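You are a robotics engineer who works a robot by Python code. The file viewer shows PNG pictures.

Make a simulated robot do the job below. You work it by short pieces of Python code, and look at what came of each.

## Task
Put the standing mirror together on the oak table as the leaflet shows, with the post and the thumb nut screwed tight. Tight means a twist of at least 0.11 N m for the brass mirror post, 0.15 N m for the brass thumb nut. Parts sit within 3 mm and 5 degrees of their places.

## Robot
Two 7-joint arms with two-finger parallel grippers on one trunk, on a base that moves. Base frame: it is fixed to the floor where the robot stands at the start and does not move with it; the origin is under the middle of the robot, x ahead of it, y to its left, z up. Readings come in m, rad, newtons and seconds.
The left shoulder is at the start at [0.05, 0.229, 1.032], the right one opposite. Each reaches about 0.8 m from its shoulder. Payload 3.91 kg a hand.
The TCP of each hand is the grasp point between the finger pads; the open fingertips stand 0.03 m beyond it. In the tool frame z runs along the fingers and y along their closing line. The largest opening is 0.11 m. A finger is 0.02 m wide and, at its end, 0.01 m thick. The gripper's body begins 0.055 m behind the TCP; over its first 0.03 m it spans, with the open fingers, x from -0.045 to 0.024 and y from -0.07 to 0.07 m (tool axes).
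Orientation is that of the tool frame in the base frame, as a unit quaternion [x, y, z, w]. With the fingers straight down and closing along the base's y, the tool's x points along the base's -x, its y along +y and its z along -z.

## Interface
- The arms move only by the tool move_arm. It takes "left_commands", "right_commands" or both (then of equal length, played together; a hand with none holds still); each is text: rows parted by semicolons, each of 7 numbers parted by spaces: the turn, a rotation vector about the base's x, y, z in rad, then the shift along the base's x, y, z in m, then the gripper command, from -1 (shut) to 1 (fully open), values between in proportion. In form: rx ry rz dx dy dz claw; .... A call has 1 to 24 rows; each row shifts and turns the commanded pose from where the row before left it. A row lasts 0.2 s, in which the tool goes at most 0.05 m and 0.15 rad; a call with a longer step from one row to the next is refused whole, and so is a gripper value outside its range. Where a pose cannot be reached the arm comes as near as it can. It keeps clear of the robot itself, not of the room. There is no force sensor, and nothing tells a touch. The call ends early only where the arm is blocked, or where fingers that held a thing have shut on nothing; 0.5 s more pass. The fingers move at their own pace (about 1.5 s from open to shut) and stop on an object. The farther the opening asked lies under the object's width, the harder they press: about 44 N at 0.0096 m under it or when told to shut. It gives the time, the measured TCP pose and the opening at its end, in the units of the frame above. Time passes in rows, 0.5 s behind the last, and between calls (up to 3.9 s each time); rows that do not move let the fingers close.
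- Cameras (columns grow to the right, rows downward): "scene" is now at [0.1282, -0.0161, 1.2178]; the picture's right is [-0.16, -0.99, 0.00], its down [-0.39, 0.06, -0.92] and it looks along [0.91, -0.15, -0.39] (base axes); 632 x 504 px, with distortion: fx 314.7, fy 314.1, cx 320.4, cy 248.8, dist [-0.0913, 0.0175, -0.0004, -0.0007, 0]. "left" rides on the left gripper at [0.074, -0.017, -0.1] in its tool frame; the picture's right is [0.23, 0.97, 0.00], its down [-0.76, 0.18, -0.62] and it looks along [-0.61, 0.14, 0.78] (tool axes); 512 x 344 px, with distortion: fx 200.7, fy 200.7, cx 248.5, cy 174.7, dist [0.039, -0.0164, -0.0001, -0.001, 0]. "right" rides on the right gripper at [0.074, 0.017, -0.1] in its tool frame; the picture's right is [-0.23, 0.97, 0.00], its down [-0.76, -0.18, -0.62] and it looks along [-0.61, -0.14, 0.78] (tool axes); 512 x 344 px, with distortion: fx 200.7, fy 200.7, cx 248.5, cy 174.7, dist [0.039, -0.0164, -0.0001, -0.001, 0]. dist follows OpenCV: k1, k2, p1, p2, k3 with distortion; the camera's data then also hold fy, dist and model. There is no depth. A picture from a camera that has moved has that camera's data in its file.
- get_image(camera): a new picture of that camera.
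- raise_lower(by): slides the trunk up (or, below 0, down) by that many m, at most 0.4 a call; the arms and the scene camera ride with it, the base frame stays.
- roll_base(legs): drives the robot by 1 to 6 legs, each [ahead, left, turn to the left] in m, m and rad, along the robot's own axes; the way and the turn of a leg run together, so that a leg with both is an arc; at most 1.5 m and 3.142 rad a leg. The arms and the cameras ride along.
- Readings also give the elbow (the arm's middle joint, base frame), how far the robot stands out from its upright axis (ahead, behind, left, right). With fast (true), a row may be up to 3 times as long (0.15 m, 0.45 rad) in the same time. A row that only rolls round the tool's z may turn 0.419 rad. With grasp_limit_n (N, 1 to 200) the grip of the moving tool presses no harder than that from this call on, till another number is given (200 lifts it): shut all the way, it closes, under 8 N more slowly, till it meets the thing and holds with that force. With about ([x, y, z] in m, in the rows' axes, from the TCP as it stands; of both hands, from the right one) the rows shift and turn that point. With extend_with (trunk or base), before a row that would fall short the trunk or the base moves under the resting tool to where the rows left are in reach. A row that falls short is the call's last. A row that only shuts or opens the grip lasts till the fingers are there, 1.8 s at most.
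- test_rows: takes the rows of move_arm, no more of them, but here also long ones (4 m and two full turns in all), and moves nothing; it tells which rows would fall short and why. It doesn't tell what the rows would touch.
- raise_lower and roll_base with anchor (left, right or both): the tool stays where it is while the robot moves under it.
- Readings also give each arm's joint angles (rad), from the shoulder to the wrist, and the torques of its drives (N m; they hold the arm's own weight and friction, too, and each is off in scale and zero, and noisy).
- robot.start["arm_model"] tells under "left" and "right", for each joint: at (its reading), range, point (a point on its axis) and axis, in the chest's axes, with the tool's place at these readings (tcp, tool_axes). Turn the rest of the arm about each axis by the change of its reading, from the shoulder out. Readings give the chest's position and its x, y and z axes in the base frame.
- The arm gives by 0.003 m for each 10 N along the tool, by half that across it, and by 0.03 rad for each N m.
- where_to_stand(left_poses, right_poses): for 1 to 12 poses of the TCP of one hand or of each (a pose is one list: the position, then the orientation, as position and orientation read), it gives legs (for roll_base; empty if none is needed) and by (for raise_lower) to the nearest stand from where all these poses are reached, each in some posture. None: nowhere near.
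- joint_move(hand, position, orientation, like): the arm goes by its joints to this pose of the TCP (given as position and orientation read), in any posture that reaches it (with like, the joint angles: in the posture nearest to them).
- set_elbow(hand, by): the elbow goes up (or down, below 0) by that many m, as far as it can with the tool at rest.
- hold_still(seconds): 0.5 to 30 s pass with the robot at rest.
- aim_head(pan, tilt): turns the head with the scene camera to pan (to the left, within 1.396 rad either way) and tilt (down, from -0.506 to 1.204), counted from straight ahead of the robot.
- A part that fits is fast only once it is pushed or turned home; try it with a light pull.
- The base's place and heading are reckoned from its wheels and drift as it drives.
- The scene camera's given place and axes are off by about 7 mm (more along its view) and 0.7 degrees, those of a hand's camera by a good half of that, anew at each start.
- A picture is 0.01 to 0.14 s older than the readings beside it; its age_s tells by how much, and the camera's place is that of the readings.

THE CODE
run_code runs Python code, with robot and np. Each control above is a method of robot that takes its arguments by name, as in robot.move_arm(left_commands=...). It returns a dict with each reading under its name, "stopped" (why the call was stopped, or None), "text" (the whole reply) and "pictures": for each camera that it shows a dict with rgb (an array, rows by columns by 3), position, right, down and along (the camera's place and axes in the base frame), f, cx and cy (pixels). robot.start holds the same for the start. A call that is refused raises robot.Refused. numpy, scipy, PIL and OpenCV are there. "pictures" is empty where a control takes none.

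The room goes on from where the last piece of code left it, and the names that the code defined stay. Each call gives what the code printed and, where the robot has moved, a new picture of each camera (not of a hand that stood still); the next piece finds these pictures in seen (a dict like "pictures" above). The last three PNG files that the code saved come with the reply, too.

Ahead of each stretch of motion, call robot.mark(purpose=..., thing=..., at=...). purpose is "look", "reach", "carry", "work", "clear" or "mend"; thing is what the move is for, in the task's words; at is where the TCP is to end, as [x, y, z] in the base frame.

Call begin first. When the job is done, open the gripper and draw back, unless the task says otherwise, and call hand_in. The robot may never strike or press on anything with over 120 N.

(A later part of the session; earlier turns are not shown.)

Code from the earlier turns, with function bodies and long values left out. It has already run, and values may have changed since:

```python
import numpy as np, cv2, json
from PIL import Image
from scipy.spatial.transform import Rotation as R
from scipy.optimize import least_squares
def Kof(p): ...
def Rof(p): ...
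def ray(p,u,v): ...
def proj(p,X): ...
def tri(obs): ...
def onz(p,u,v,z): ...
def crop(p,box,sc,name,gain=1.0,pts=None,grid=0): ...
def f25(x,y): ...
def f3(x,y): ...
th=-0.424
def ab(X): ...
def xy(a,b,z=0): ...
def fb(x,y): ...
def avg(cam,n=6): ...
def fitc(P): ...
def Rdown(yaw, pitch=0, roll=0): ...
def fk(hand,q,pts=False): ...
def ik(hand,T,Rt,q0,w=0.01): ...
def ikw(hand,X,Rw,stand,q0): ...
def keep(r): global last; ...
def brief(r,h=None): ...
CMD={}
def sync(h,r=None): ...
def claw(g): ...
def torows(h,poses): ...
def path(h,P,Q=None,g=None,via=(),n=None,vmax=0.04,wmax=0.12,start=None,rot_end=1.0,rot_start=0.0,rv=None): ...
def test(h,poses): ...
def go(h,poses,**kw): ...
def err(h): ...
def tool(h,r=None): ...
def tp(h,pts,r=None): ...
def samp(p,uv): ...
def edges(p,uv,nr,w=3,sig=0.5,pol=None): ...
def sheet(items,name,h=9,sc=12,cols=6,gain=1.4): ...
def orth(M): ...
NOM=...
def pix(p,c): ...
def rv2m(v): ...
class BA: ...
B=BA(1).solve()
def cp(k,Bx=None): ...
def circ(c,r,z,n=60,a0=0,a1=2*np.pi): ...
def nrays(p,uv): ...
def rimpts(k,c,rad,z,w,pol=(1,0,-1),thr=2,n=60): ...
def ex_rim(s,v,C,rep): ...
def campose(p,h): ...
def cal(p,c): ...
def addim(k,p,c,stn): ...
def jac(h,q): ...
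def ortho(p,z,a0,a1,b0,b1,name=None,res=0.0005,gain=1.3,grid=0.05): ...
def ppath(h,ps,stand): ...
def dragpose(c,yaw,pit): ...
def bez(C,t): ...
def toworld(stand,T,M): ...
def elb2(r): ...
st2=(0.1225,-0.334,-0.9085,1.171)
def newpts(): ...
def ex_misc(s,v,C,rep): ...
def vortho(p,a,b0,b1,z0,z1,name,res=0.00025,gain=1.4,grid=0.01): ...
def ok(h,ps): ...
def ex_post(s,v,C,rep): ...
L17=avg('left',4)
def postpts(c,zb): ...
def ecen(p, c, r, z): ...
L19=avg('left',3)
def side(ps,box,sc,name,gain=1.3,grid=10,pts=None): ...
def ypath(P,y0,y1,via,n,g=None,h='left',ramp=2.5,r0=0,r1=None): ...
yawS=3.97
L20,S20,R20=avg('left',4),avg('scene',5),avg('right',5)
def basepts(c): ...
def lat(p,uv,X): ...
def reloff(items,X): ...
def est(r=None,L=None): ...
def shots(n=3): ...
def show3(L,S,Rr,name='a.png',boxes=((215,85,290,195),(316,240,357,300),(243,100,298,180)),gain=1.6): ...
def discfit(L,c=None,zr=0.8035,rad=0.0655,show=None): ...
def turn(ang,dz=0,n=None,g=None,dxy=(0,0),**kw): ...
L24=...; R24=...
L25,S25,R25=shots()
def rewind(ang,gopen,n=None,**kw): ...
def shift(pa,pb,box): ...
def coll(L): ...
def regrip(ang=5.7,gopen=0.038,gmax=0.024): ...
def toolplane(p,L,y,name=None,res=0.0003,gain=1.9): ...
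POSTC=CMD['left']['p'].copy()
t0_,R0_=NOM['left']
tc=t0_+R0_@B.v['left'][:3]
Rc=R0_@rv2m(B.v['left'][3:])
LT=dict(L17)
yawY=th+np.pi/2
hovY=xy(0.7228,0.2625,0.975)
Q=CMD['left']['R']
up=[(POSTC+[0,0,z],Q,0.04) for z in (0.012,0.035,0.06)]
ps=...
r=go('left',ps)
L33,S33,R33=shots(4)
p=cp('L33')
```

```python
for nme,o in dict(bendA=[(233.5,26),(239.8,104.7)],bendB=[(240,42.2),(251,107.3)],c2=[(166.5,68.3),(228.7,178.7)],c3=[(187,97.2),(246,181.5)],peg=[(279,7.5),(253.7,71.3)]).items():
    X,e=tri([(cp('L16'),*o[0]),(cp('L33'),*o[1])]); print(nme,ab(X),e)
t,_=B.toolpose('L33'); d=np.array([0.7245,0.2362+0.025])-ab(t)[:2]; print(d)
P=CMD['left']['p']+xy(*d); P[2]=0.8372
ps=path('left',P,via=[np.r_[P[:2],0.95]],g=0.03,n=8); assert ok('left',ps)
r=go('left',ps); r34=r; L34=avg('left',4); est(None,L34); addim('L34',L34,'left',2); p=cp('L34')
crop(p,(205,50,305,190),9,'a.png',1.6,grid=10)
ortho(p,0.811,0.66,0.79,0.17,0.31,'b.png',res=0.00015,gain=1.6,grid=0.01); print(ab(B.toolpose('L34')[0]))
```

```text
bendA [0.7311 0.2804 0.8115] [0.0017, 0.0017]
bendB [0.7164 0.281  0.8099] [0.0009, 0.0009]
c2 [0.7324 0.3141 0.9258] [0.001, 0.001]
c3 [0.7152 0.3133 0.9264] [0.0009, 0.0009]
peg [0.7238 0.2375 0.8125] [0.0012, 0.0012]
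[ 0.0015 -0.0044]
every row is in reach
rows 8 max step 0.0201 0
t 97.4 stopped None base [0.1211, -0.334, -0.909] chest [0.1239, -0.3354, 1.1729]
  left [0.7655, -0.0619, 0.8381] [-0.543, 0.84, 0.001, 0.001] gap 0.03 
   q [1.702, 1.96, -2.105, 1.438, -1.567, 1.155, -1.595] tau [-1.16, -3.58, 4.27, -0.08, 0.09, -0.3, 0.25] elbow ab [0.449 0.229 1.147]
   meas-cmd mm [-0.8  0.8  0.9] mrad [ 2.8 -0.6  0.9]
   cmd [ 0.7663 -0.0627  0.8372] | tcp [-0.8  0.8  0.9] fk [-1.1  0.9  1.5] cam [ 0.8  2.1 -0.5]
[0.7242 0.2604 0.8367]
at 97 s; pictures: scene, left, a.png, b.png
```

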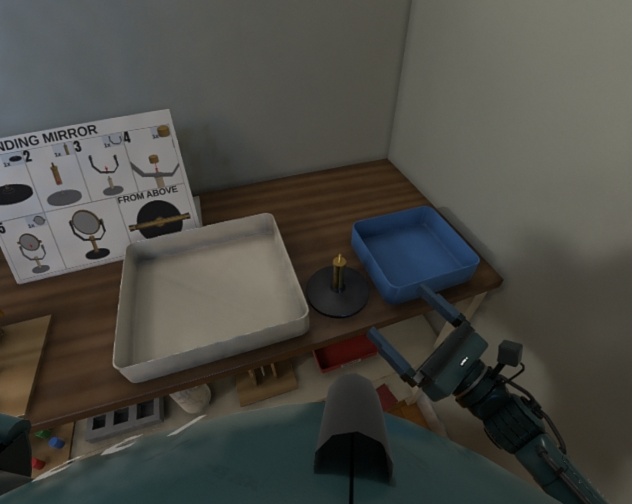

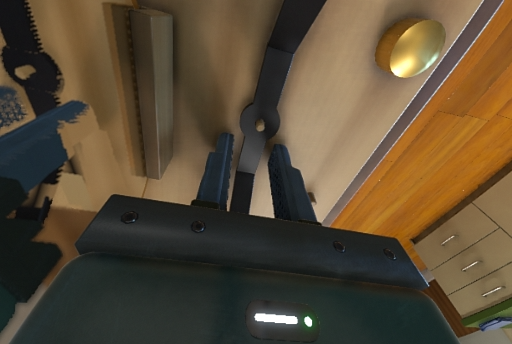

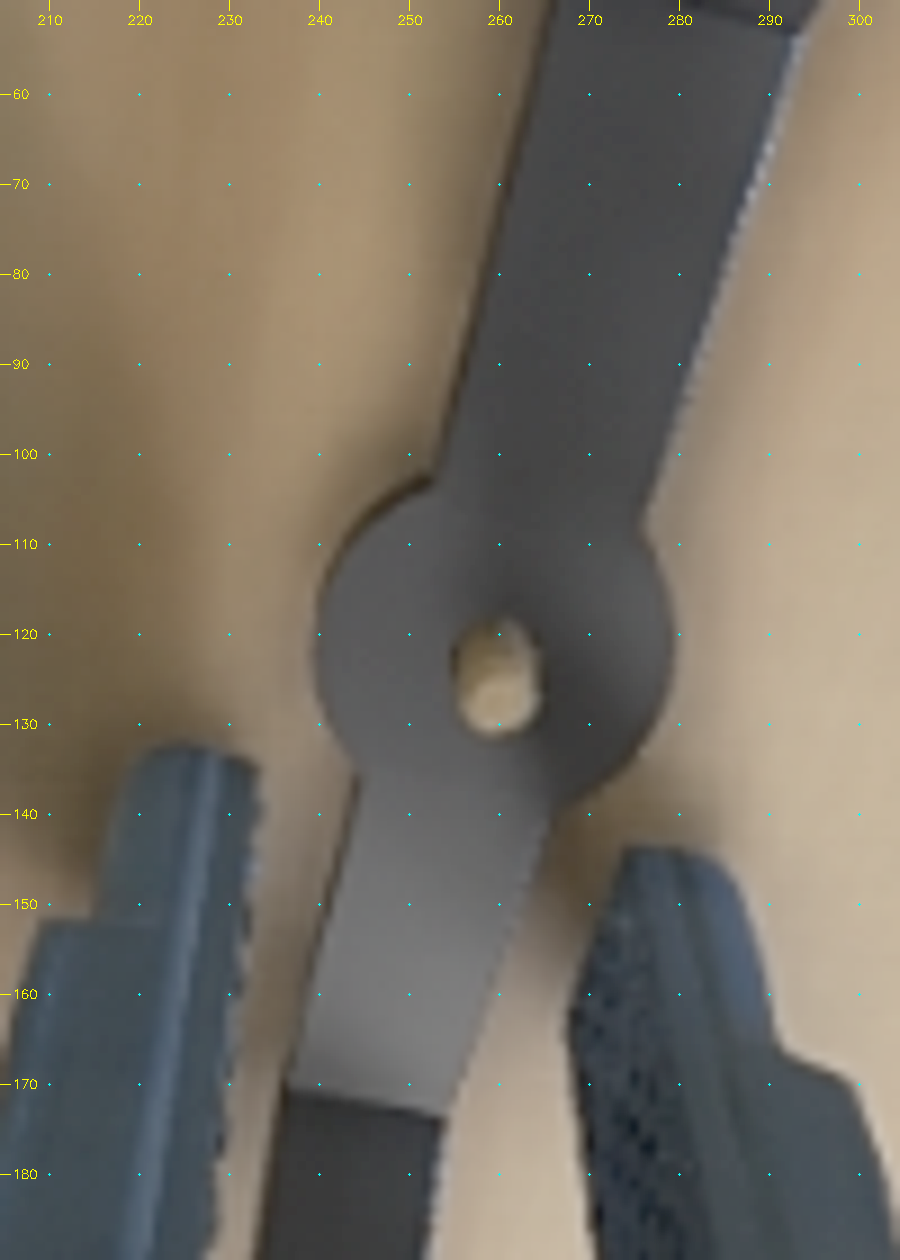

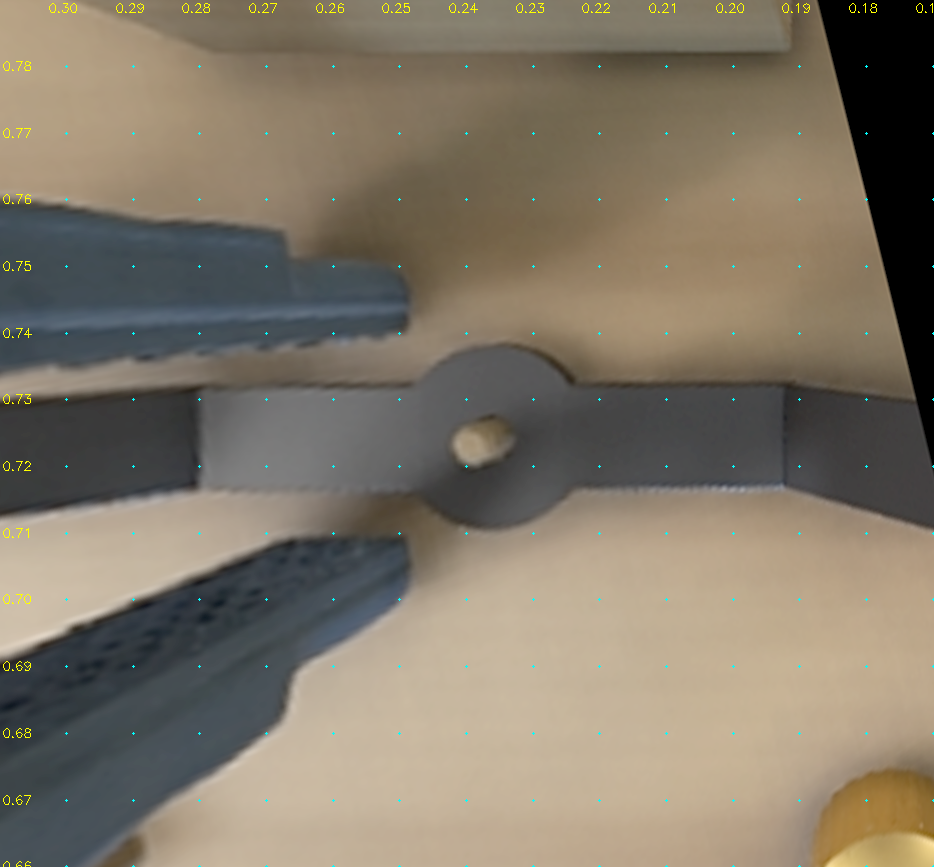

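```python
P=CMD['left']['p']+[0,0,0.0015]+xy(-0.0003,0.0005); Q=CMD['left']['R']
r=go('left',[(P,Q,0.02),(P,Q,0.0)],grasp_limit_n=200); r35=r; L35=avg('left',3); est(None,L35)
assert 0.011<r['left_finger_gap']<0.018
robot.mark(purpose="carry",thing="yoke",at=list(map(float,np.r_[POSTC[:2],0.924]+xy(0,0.025))))
r=go('left',[(P+[0,0,z],Q,0) for z in (0.005,0.014,0.028,0.04)]); r36=r; L36=avg('left',4); est(None,L36)
side([L34,L35,L36],(222,40,298,190),7,'a.png',1.6)
```

```text
t 98.1 stopped None base [0.1211, -0.334, -0.909] chest [0.124, -0.3353, 1.1729]
  left [0.7651, -0.0615, 0.8383] [-0.543, 0.84, 0.0, 0.002] gap 0.0147 
   q [1.7, 1.963, -2.103, 1.44, -1.569, 1.155, -1.595] tau [-1.21, -2.17, 4.51, -0.15, -0.12, 0.19, 0.23] elbow ab [0.448 0.233 1.151]
   meas-cmd mm [-1.1  0.6 -0.4] mrad [ 2.2 -3.4  0.9]
   cmd [ 0.7662 -0.0621  0.8387] | tcp [-1.1  0.6 -0.4] fk [-1.6  1.3 -0. ] cam [ 0.6  1.9 -1.8]
t 99.5 stopped None base [0.1211, -0.334, -0.909] chest [0.1241, -0.3353, 1.173]
  left [0.7662, -0.0607, 0.879] [-0.543, 0.84, 0.001, 0.001] gap 0.0147 
   q [1.696, 2.011, -1.957, 1.491, -1.606, 1.297, -1.592] tau [-1.52, -3.49, 5.59, 0.18, -0.08, -0.11, 0.31] elbow ab [0.433 0.234 1.149]
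   meas-cmd mm [-0.   1.4  0.3] mrad [ 2.8 -0.6  0.9]
   cmd [ 0.7662 -0.0621  0.8787] | tcp [-0.   1.4  0.3] fk [-1.5  2.1  0. ] cam [ 2.9  2.5 -0. ]
at 99 s; pictures: scene, left, a.png
```

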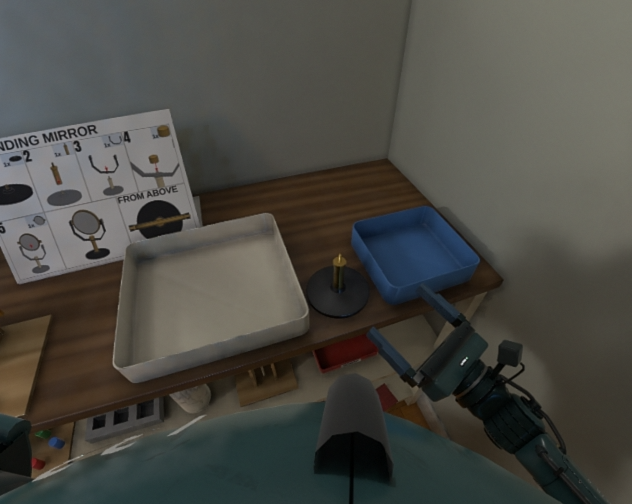

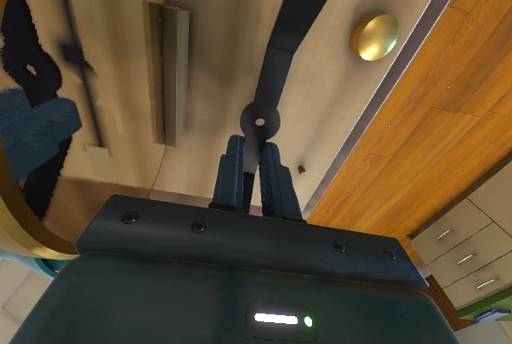

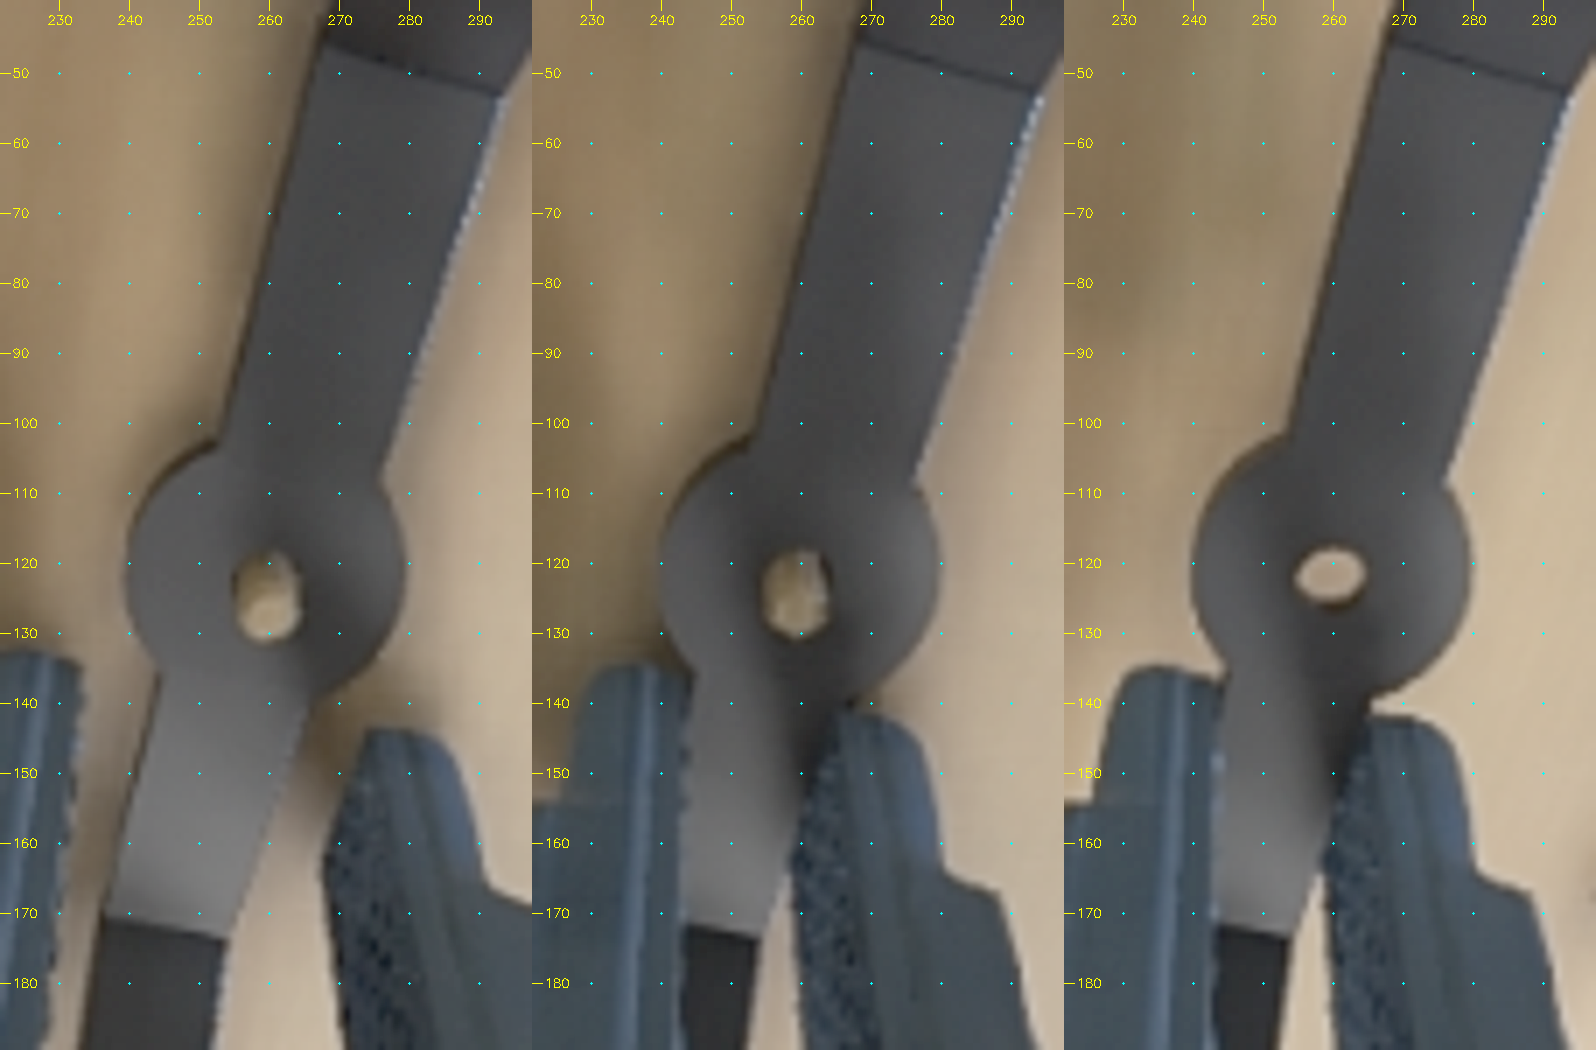

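```python
hole_t=onz(LT,259.9,122.3,0.0258); print(hole_t)
Q=CMD['left']['R']; hov=np.r_[POSTC[:2],0]-Q.apply(hole_t); hov[2]=0.952
ps=path('left',hov,via=[xy(0.70,0.22,1.02),xy(0.74,-0.40,1.01)],n=24)
print([tuple(ab(p[0]).round(3)) for p in ps[::3]+ps[-4:]]); assert ok('left',ps)
r=go('left',ps); r37=r; L37,S37,R37=shots(4); discfit(L37)
for k,p,c in [('L37',L37,'left'),('S37',S37,'scene'),('R37',R37,'right')]: addim(k,p,c,2)
show3(L37,S37,R37,boxes=((232,85,288,160),(318,225,362,285),(240,80,290,150)))
```

```text
[ 0.0246 -0.      0.0258]
[(np.float64(0.723), np.float64(0.256), np.float64(0.885)), (np.float64(0.717), np.float64(0.212), np.float64(0.929)), (np.float64(0.716), np.float64(0.108), np.float64(0.966)), (np.float64(0.717), np.float64(-0.002), np.float64(0.983)), (np.float64(0.719), np.float64(-0.115), np.float64(0.991)), (np.float64(0.721), np.float64(-0.227), np.float64(0.991)), (np.float64(0.72), np.float64(-0.339), np.float64(0.982)), (np.float64(0.714), np.float64(-0.421), np.float64(0.964)), (np.float64(0.716), np.float64(-0.401), np.float64(0.971)), (np.float64(0.714), np.float64(-0.421), np.float64(0.964)), (np.float64(0.71), np.float64(-0.433), np.float64(0.957)), (np.float64(0.708), np.float64(-0.437), np.float64(0.952))]
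every row is in reach
rows 24 max step 0.0375 0
t 104.5 stopped None base [0.1211, -0.334, -0.909] chest [0.1243, -0.3354, 1.1709]
  left [0.4666, -0.6896, 0.9505] [-0.543, 0.84, 0.001, 0.001] gap 0.0147 
   q [1.576, 0.344, -1.674, 1.494, -1.557, 1.473, 0.065] tau [13.61, -0.91, 5.76, 0.51, -0.26, -0.2, 0.3] elbow ab [ 0.705 -0.137  1.171]
   meas-cmd mm [ 1.5  0.3 -1.5] mrad [ 2.8 -0.6  0.9]
   cmd [ 0.4651 -0.6899  0.952 ] | tcp [ 1.5  0.3 -1.5] fk [-0.8  1.7 -1.5] cam [ 1.6  1.2 -1.9]
   disc: n 135 r 65.26 centre [ 0.4572 -0.7107]  tool-disc mm [  9.49  21.82 147.51] => tcp z 0.9510
at 105 s; pictures: scene, left, a.png
```

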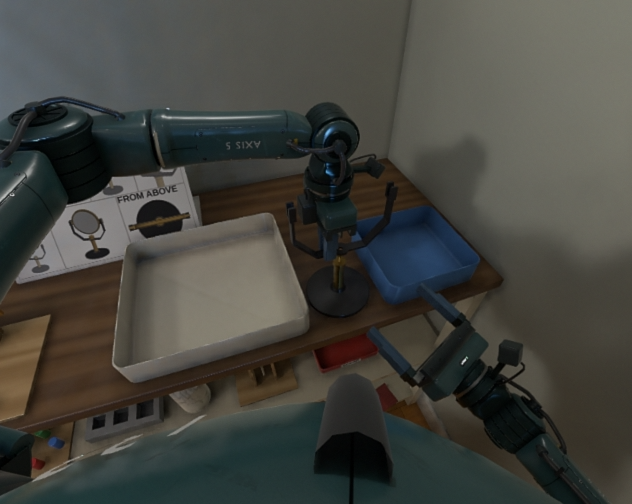

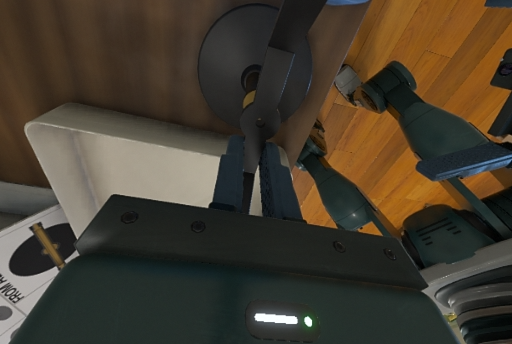

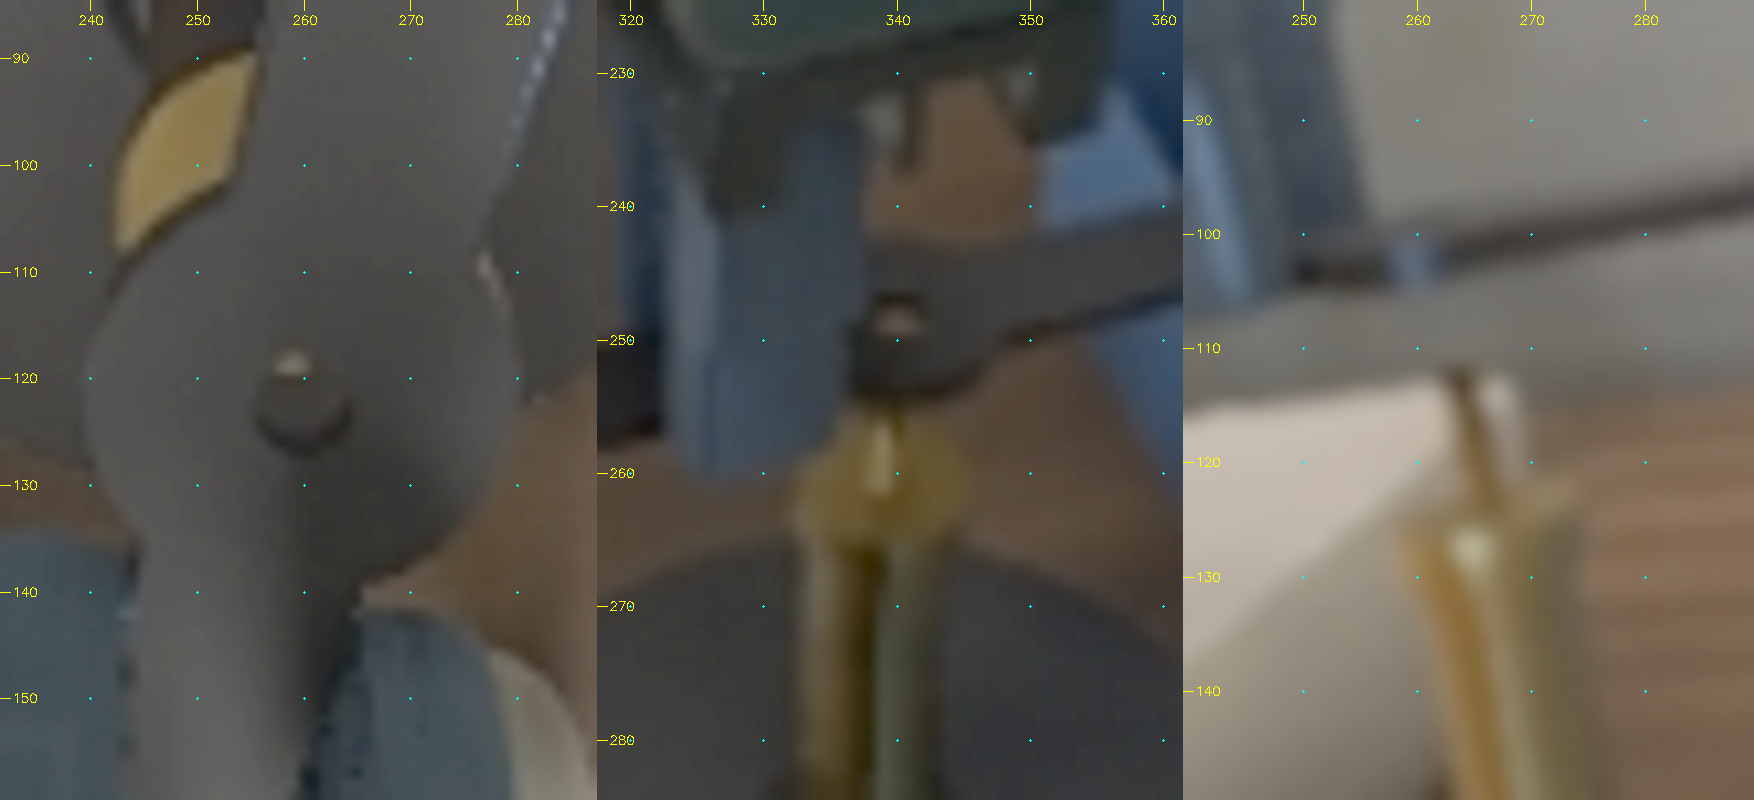

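```python
p=cp('L37'); t,Rt=B.toolpose('L37'); hw=t+Rt@hole_t; print('hole',hw)
# collar arc
uv=np.array([(242.4,105),(242.4,102),(243,99),(244.5,95.5),(246.8,92.8),(249.5,90.8),(253,89.5)]); cc=np.array([257,104.]); nr=(uv-cc); nr/=np.linalg.norm(nr,axis=1)[:,None]
e,gm,d=edges(p,uv,nr,2,0.5,(-1,-1,0)); X=np.array([onz(p,u,v,0.8908) for u,v in e])
o=least_squares(lambda c:np.linalg.norm(X[:,:2]-c,axis=1)-0.012,hw[:2]); print('collar-hole mm',(o.x-hw[:2])*1000)
print('stud-hole',(onz(p,258.9,116.4,0.9088)-hw)*1000)
reloff([(p,(258.9,116.4),(259.9,122.3),2),(cp('S37'),(338.9,261.1),(340.0,248.0),1)],hw)
side([cp('S37'),cp('R37')],[(322,235,358,271),(245,92,281,128)],22,'a.png',2.0,pts=[proj(cp(k),np.r_[circ(hw,.0135,hw[2],30),circ(hw,.0035,hw[2],10),circ(hw,.012,.8908,30)]) for k in('S37','R37')])
```

```text
hole [ 0.4567 -0.7112  0.9243]
collar-hole mm [ 0.5748 -0.0798]
stud-hole [  0.3301   2.1733 -15.4987]
[-1.    0.04] -0.23
[0.75 0.66] 0.46
move mm [0.2509 0.4143] res [0. 0.]
at 105 s; pictures: a.png
```

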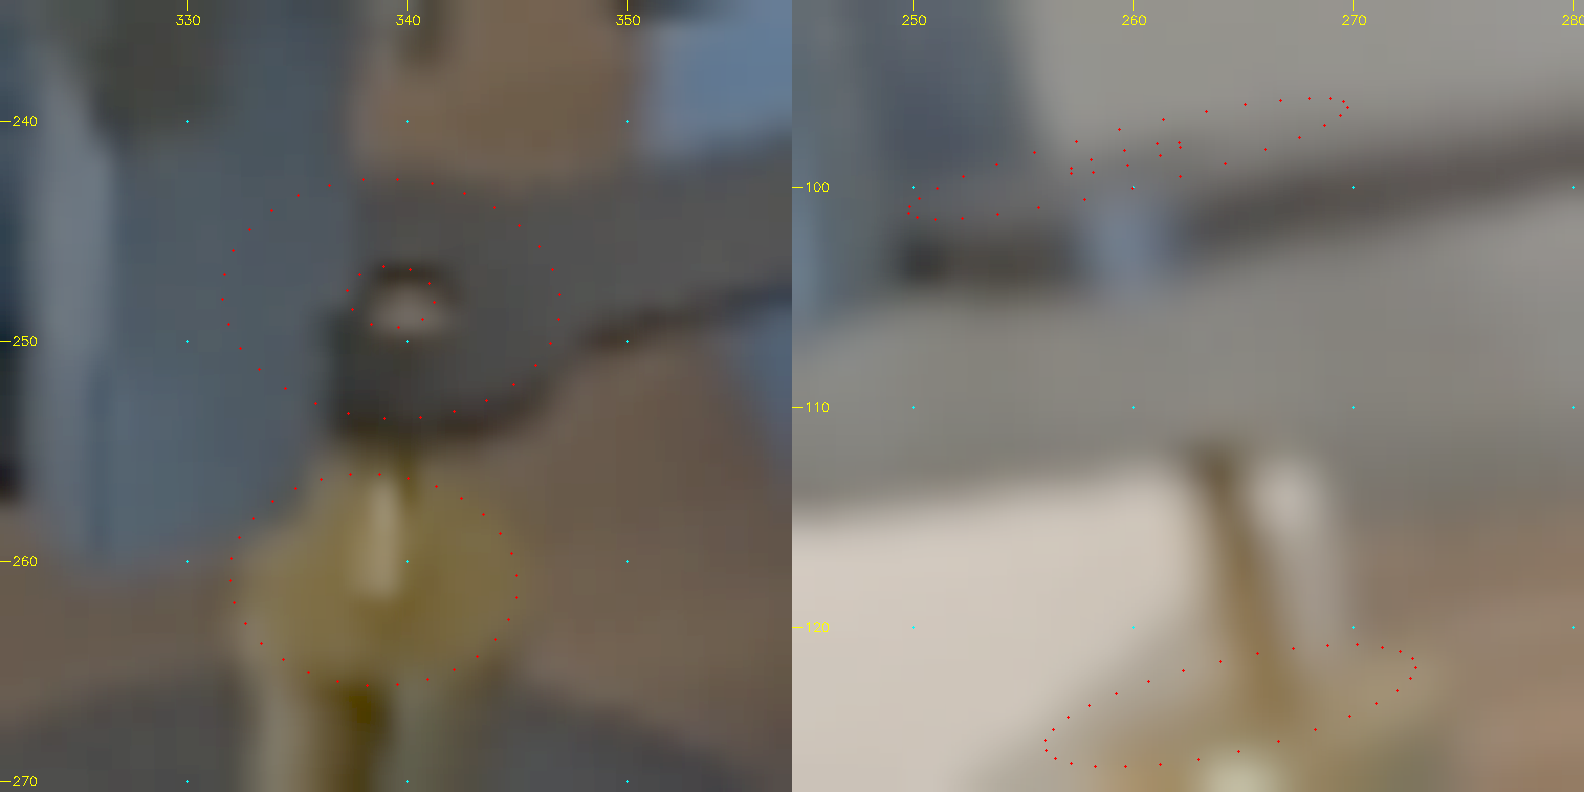

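```python
P=CMD['left']['p']+[0.0004,0.0004,0]
r=go('left',[(P+[0,0,z],Q,0) for z in (-0.006,-0.0095)]); r38=r; L38,S38,R38=shots(4); discfit(L38)
show3(L38,S38,R38,boxes=((236,90,284,145),(322,235,358,285),(245,88,285,140)),gain=2.0)
```

```text
t 105.2 stopped None base [0.1211, -0.334, -0.909] chest [0.1243, -0.3354, 1.1709]
  left [0.4647, -0.689, 0.9423] [-0.543, 0.84, 0.002, 0.002] gap 0.0147 
   q [1.562, 0.342, -1.681, 1.492, -1.571, 1.459, 0.063] tau [13.2, -0.74, 6.19, 0.36, -0.16, -0.19, 0.31] elbow ab [ 0.705 -0.137  1.165]
   meas-cmd mm [-0.8  0.5 -0.2] mrad [ 5.5 -1.2  0.9]
   cmd [ 0.4655 -0.6895  0.9425] | tcp [-0.8  0.5 -0.2] fk [-1.5  1.  -0.3] cam [ 1.1  1.3 -2. ]
   disc: n 129 r 65.23 centre [ 0.4571 -0.7102]  tool-disc mm [  9.53  21.78 138.04] => tcp z 0.9415
at 105 s; pictures: scene, left, a.png
```

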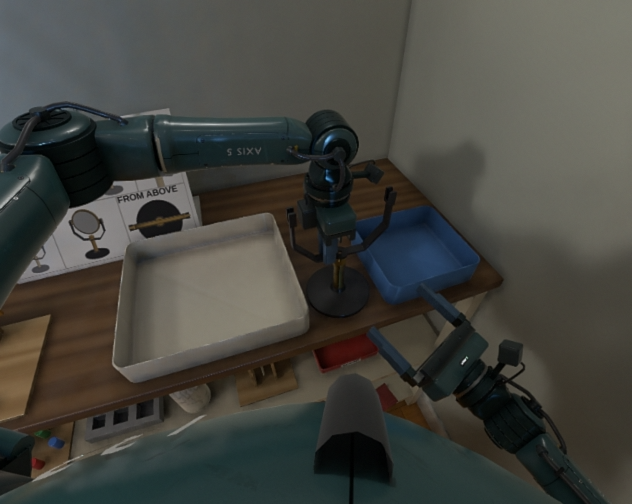

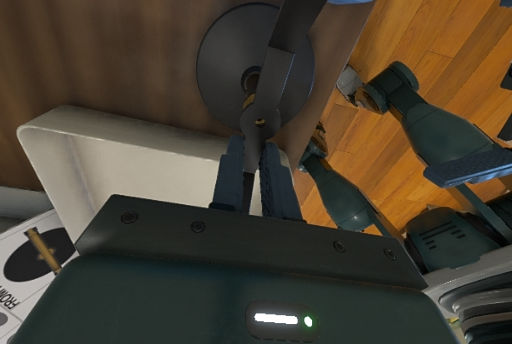

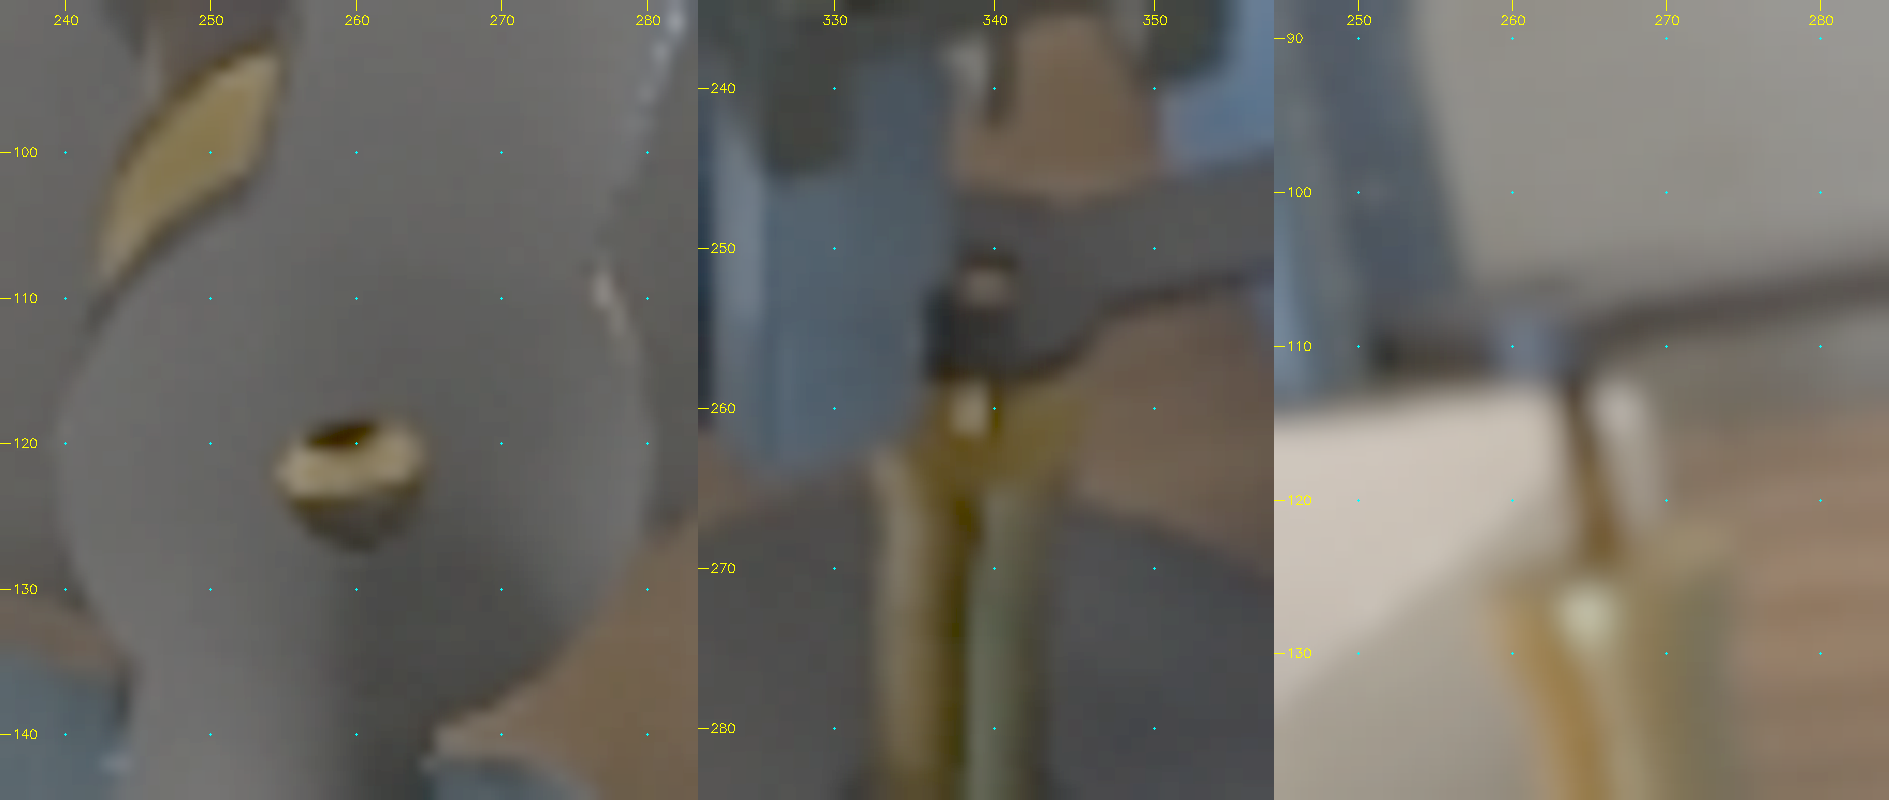

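```python
P=CMD['left']['p']+[0.0003,-0.0005,0]
r=go('left',[(P+[0,0,z],Q,0) for z in (-0.0015,-0.0035,-0.007)]); r39=r; L39,S39,R39=shots(4); discfit(L39)
show3(L39,S39,R39,boxes=((236,90,284,145),(322,235,358,285),(245,88,285,140)),gain=2.0)
```

```text
t 106.2 stopped None base [0.1211, -0.334, -0.909] chest [0.1244, -0.3353, 1.1709]
  left [0.4658, -0.6899, 0.9358] [-0.543, 0.84, 0.001, 0.001] gap 0.0147 
   q [1.55, 0.342, -1.688, 1.485, -1.58, 1.449, 0.059] tau [13.13, -1.73, 5.89, 0.32, -0.17, -0.13, 0.24] elbow ab [ 0.706 -0.14   1.164]
   meas-cmd mm [-0.   0.1  0.3] mrad [ 2.8 -0.6  0.9]
   cmd [ 0.4658 -0.69    0.9355] | tcp [-0.   0.1  0.3] fk [-0.   1.7 -0.8] cam [1.7 2.  0.1]
   disc: n 125 r 65.71 centre [ 0.4572 -0.709 ]  tool-disc mm [ 10.34  21.28 131.38] => tcp z 0.9349
at 106 s; pictures: scene, left, a.png
```

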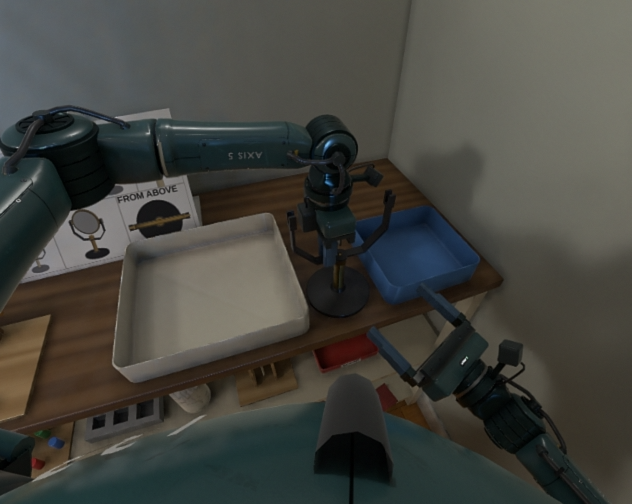

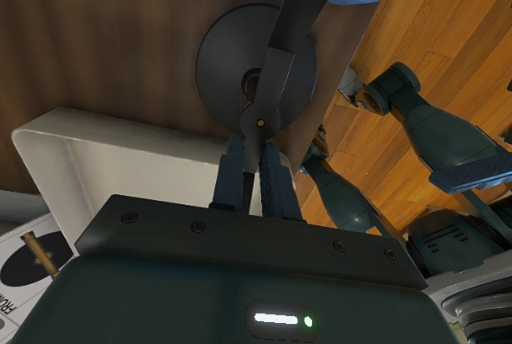

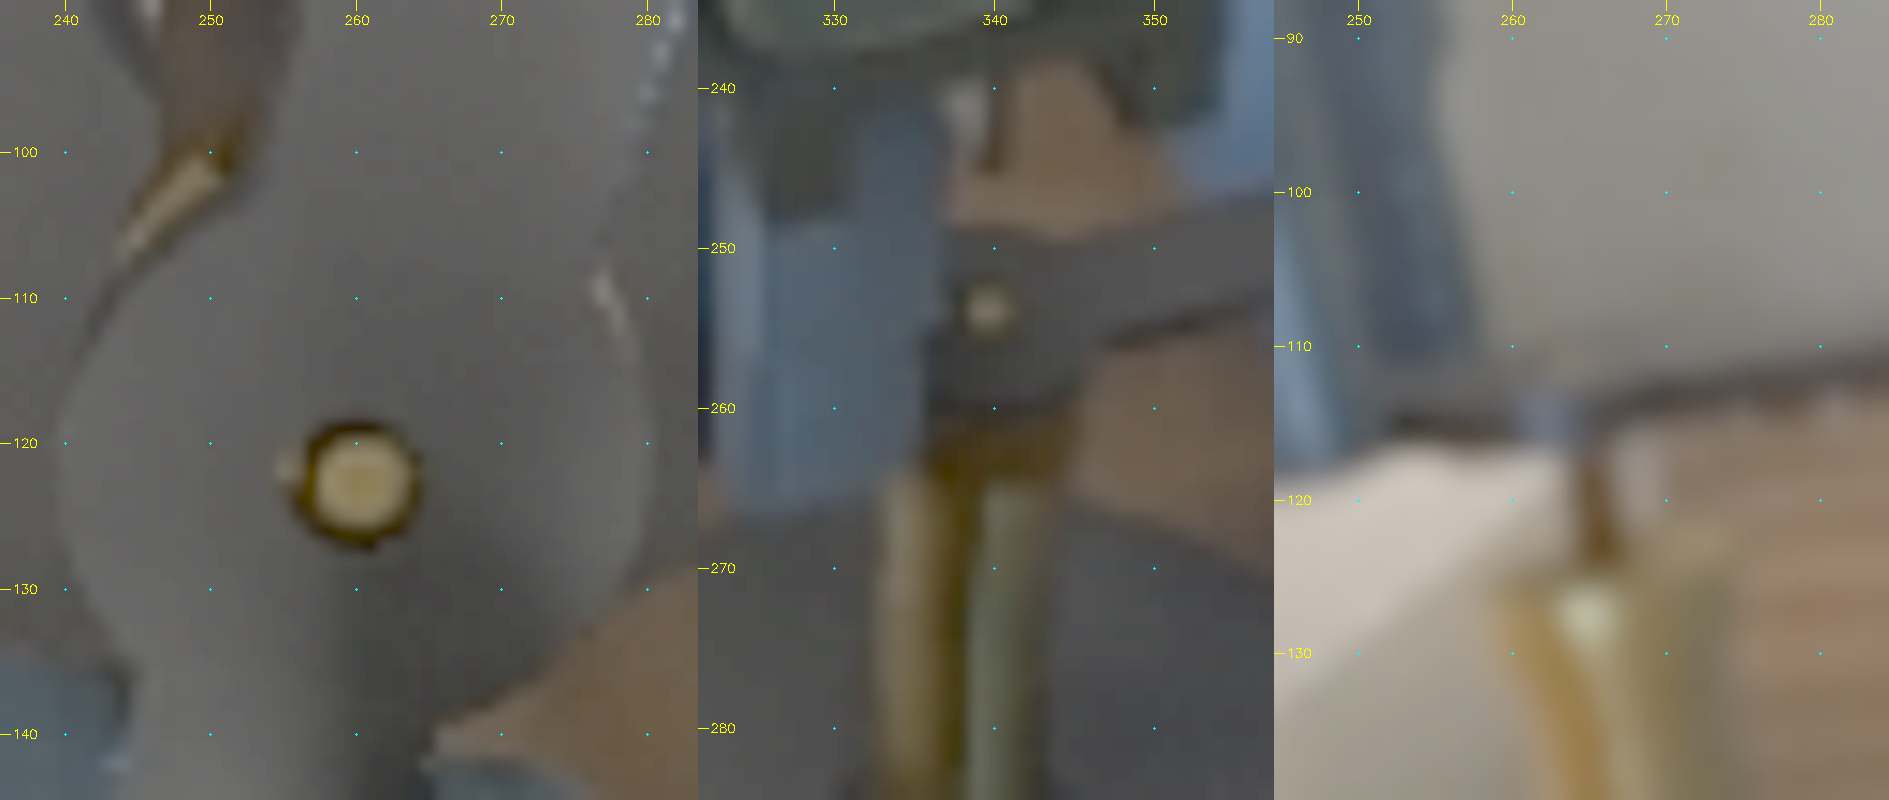

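```python
P=CMD['left']['p']+[-0.0002,0,0]
r=go('left',[(P+[0,0,z],Q,0) for z in (-0.005,-0.010,-0.0125,-0.0145)]); r40=r; L40,S40,R40=shots(4); discfit(L40)
show3(L40,S40,R40,boxes=((236,90,284,145),(322,235,358,285),(245,88,285,140)),gain=2.0)
crop(R40,(170,15,350,205),6,'b.png',1.4,grid=10)
```

```text
t 107.1 stopped None base [0.1211, -0.334, -0.909] chest [0.1242, -0.3351, 1.171]
  left [0.4655, -0.6901, 0.9212] [-0.543, 0.84, 0.0, 0.001] gap 0.0147 
   q [1.529, 0.337, -1.698, 1.48, -1.599, 1.426, 0.063] tau [11.07, -2.07, 4.74, -0.37, -0.18, -0.33, 0.23] elbow ab [ 0.704 -0.141  1.155]
   meas-cmd mm [-0.1 -0.1  0.2] mrad [ 1.1 -1.7  0.9]
   cmd [ 0.4656 -0.69    0.921 ] | tcp [-0.1 -0.1  0.2] fk [-1.4  0.8  1.6] cam [-0.4  0.8  0. ]
   disc: n 118 r 65.34 centre [ 0.4559 -0.7103]  tool-disc mm [  9.3   21.05 118.06] => tcp z 0.9216
at 107 s; pictures: scene, left, a.png, b.png
```

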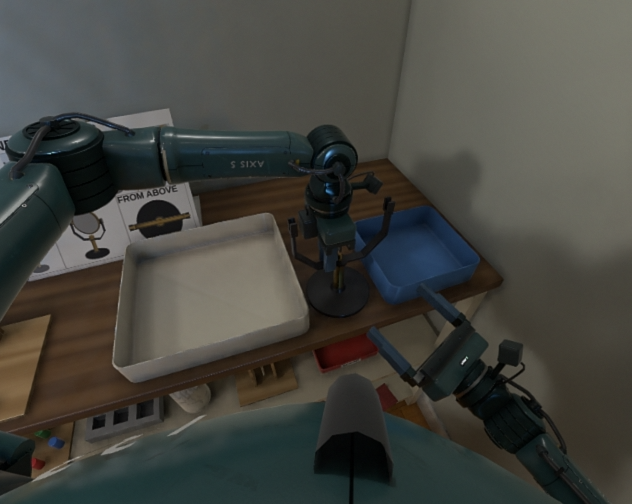

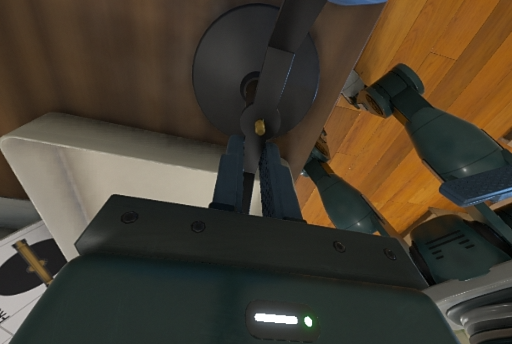

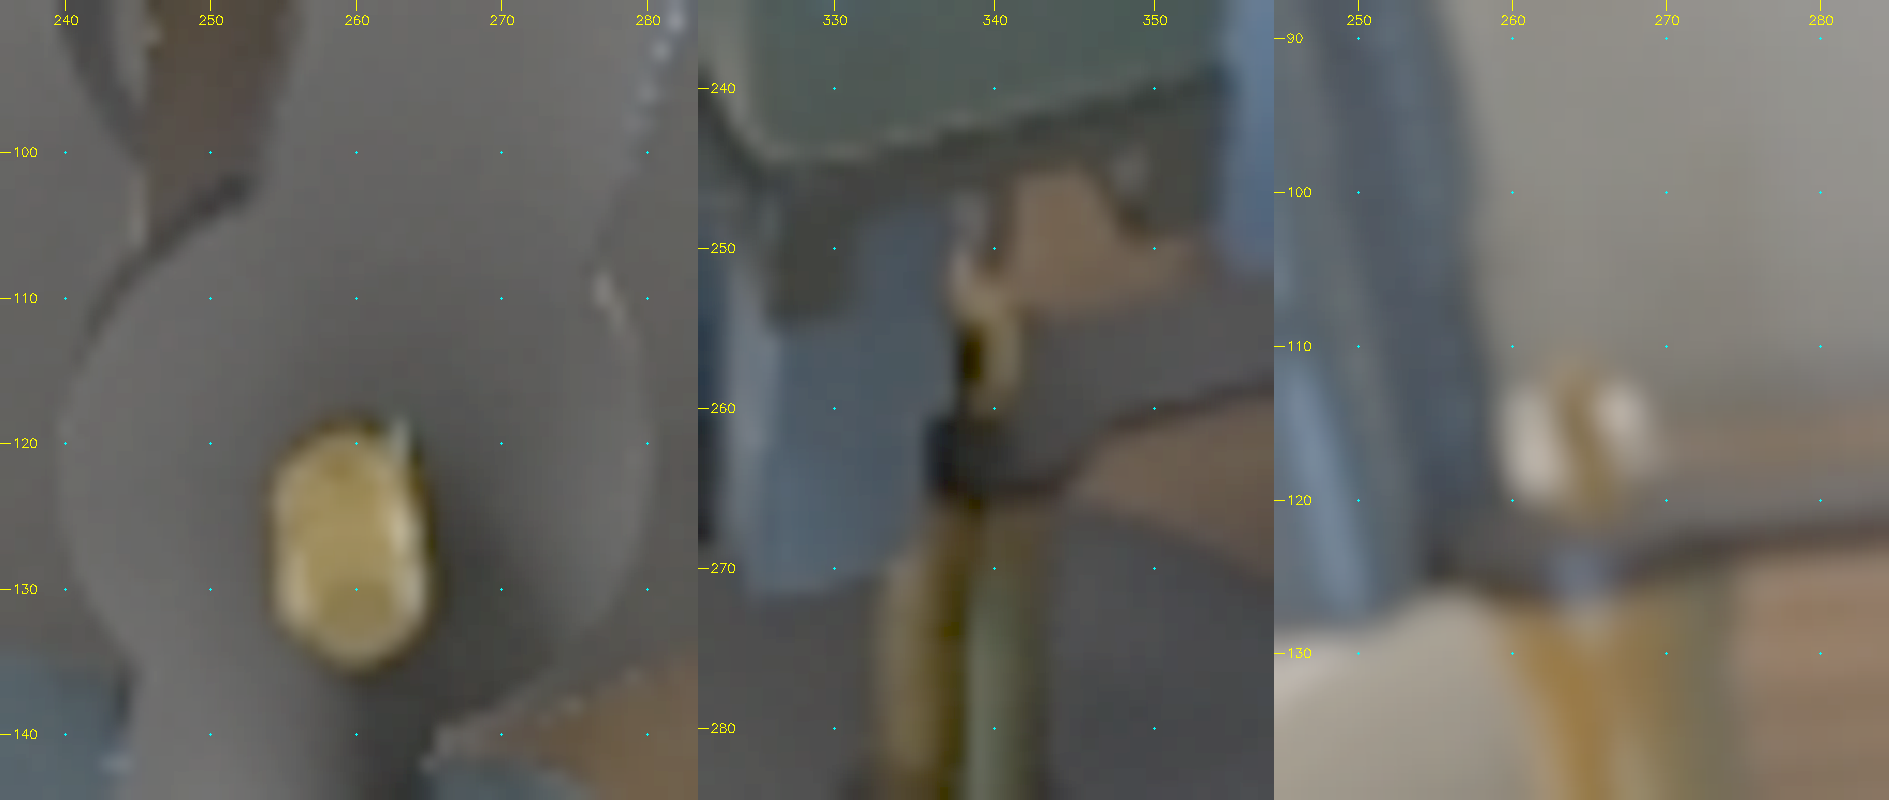

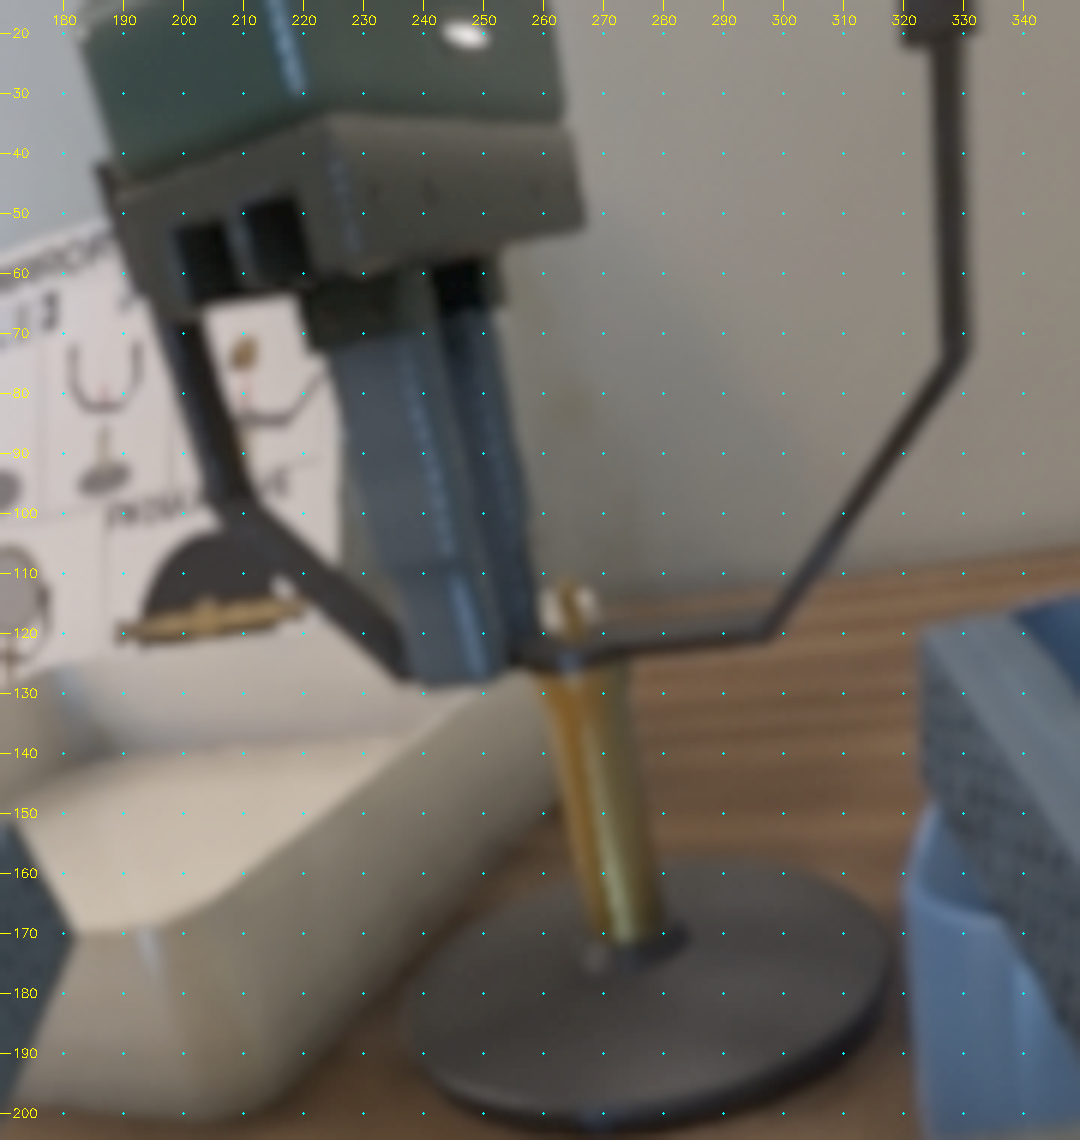

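```python
P=CMD['left']['p']+[0,0,0.0008]; YOKEC=CMD['left']['p'].copy()
robot.mark(purpose="clear",thing="yoke",at=list(map(float,P+[0,0,0.14])))
r=go('left',[(P,Q,0.034),(P,Q,0.034)]); assert r['left_finger_gap']>0.028
r41=r; L41,S41,R41=shots(3)
side([R40,R41],(170,15,350,205),4,'b.png',1.4,grid=10)
print(shift(L40,L41,(262,10,320,60)))
nut=B.v['Pnut'].copy(); yawN=2.5
up=[(P+[0,0,z]+xy(0,-b),Q,0.04) for z,b in ((0.01,0),(0.035,0.002),(0.07,0.005),(0.105,0.006),(0.135,0.002))]
ps2=path('left',np.r_[nut[:2],0.90],g=0.045,via=[up[-1][0]+xy(0.02,0.03,0.05),xy(0.76,-0.2,1.06),xy(0.66,0.16,1.0)],start=up[-1],n=22)
m=19; wv=np.minimum(1,np.minimum(np.arange(1,m+1),np.arange(m,0,-1))/2.5); x=np.r_[0,0,0,np.cumsum(wv)/wv.sum()]
ps=up+[(p_,R.from_euler('z',(yawN-yawY)*xi)*Q,g) for (p_,_,g),xi in zip(ps2,x)]
ppath('left',ps[3:12]+ps[12::3],st2); print(ok('left',ps))
```

```text
t 108.1 stopped None base [0.1211, -0.334, -0.909] chest [0.1243, -0.3353, 1.1709]
  left [0.4656, -0.6884, 0.9214] [-0.543, 0.84, 0.0, 0.001] gap 0.034 
   q [1.527, 0.337, -1.7, 1.48, -1.6, 1.424, 0.063] tau [13.25, -1.66, 5.9, 0.47, -0.08, -0.09, 0.25] elbow ab [ 0.704 -0.141  1.155]
   meas-cmd mm [-0.   1.6 -0.4] mrad [ 1.1 -1.7  0.9]
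   cmd [ 0.4656 -0.69    0.9218] | tcp [-0.   1.6 -0.4] fk [-1.5  1.2 -0.9] cam [ 0.3  1.7 -1.1]
[0.53   0.3564]
[ 0.708 -0.443  1.027] [ 1.69  0.32 -1.6   1.45 -1.46  1.6   0.04] 0.0 0.0 [ 0.701 -0.143  1.207]
[ 0.708 -0.439  1.057] [ 1.74  0.33 -1.57  1.45 -1.42  1.65  0.04] 0.0 0.0 [ 0.7   -0.14   1.221]
[ 0.711 -0.435  1.062] [ 1.75  0.34 -1.56  1.45 -1.41  1.66  0.03] 0.0 0.0 [ 0.7   -0.135  1.223]
[ 0.715 -0.422  1.07 ] [ 1.76  0.38 -1.56  1.48 -1.4   1.67  0.02] 0.0 0.0 [ 0.702 -0.124  1.226]
[ 0.72  -0.401  1.074] [ 1.77  0.45 -1.55  1.54 -1.4   1.68  0.01] 0.0 0.0 [ 0.704 -0.102  1.228]
[ 0.723 -0.37   1.076] [ 1.77  0.55 -1.55  1.63 -1.39  1.69  0.04] 0.0 0.0 [ 0.706 -0.073  1.227]
[ 0.726 -0.333  1.074] [ 1.78  0.66 -1.55  1.73 -1.39  1.69  0.09] 0.0 0.0 [ 0.704 -0.036  1.224]
[ 0.726 -0.296  1.071] [ 1.78  0.78 -1.55  1.83 -1.38  1.7   0.14] 0.0 0.0 [0.697 0.    1.22 ]
[ 0.725 -0.26   1.066] [ 1.78  0.91 -1.55  1.92 -1.39  1.7   0.19] 0.0 0.0 [0.687 0.036 1.214]
[ 0.723 -0.223  1.06 ] [ 1.78  1.03 -1.56  2.   -1.39  1.7   0.22] 0.0 0.0 [0.672 0.07  1.208]
[ 0.713 -0.114  1.038] [ 1.77  1.41 -1.58  2.17 -1.44  1.71  0.24] 0.0 0.0 [0.601 0.162 1.184]
[ 0.697 -0.008  1.009] [ 1.73  1.79 -1.61  2.23 -1.52  1.69  0.15] 0.0 0.0 [0.502 0.219 1.163]
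[0.677 0.095 0.971] [ 1.69  2.09 -1.68  2.15 -1.62  1.6   0.01] 0.0 0.0 [0.411 0.235 1.152]
[0.66  0.167 0.921] [ 1.68  2.22 -1.82  2.01 -1.7   1.46 -0.02] 0.0 0.0 [0.369 0.234 1.147]
every row is in reach
rows 27 max step 0.0372 0.078
True
at 108 s; pictures: scene, left, b.png
```

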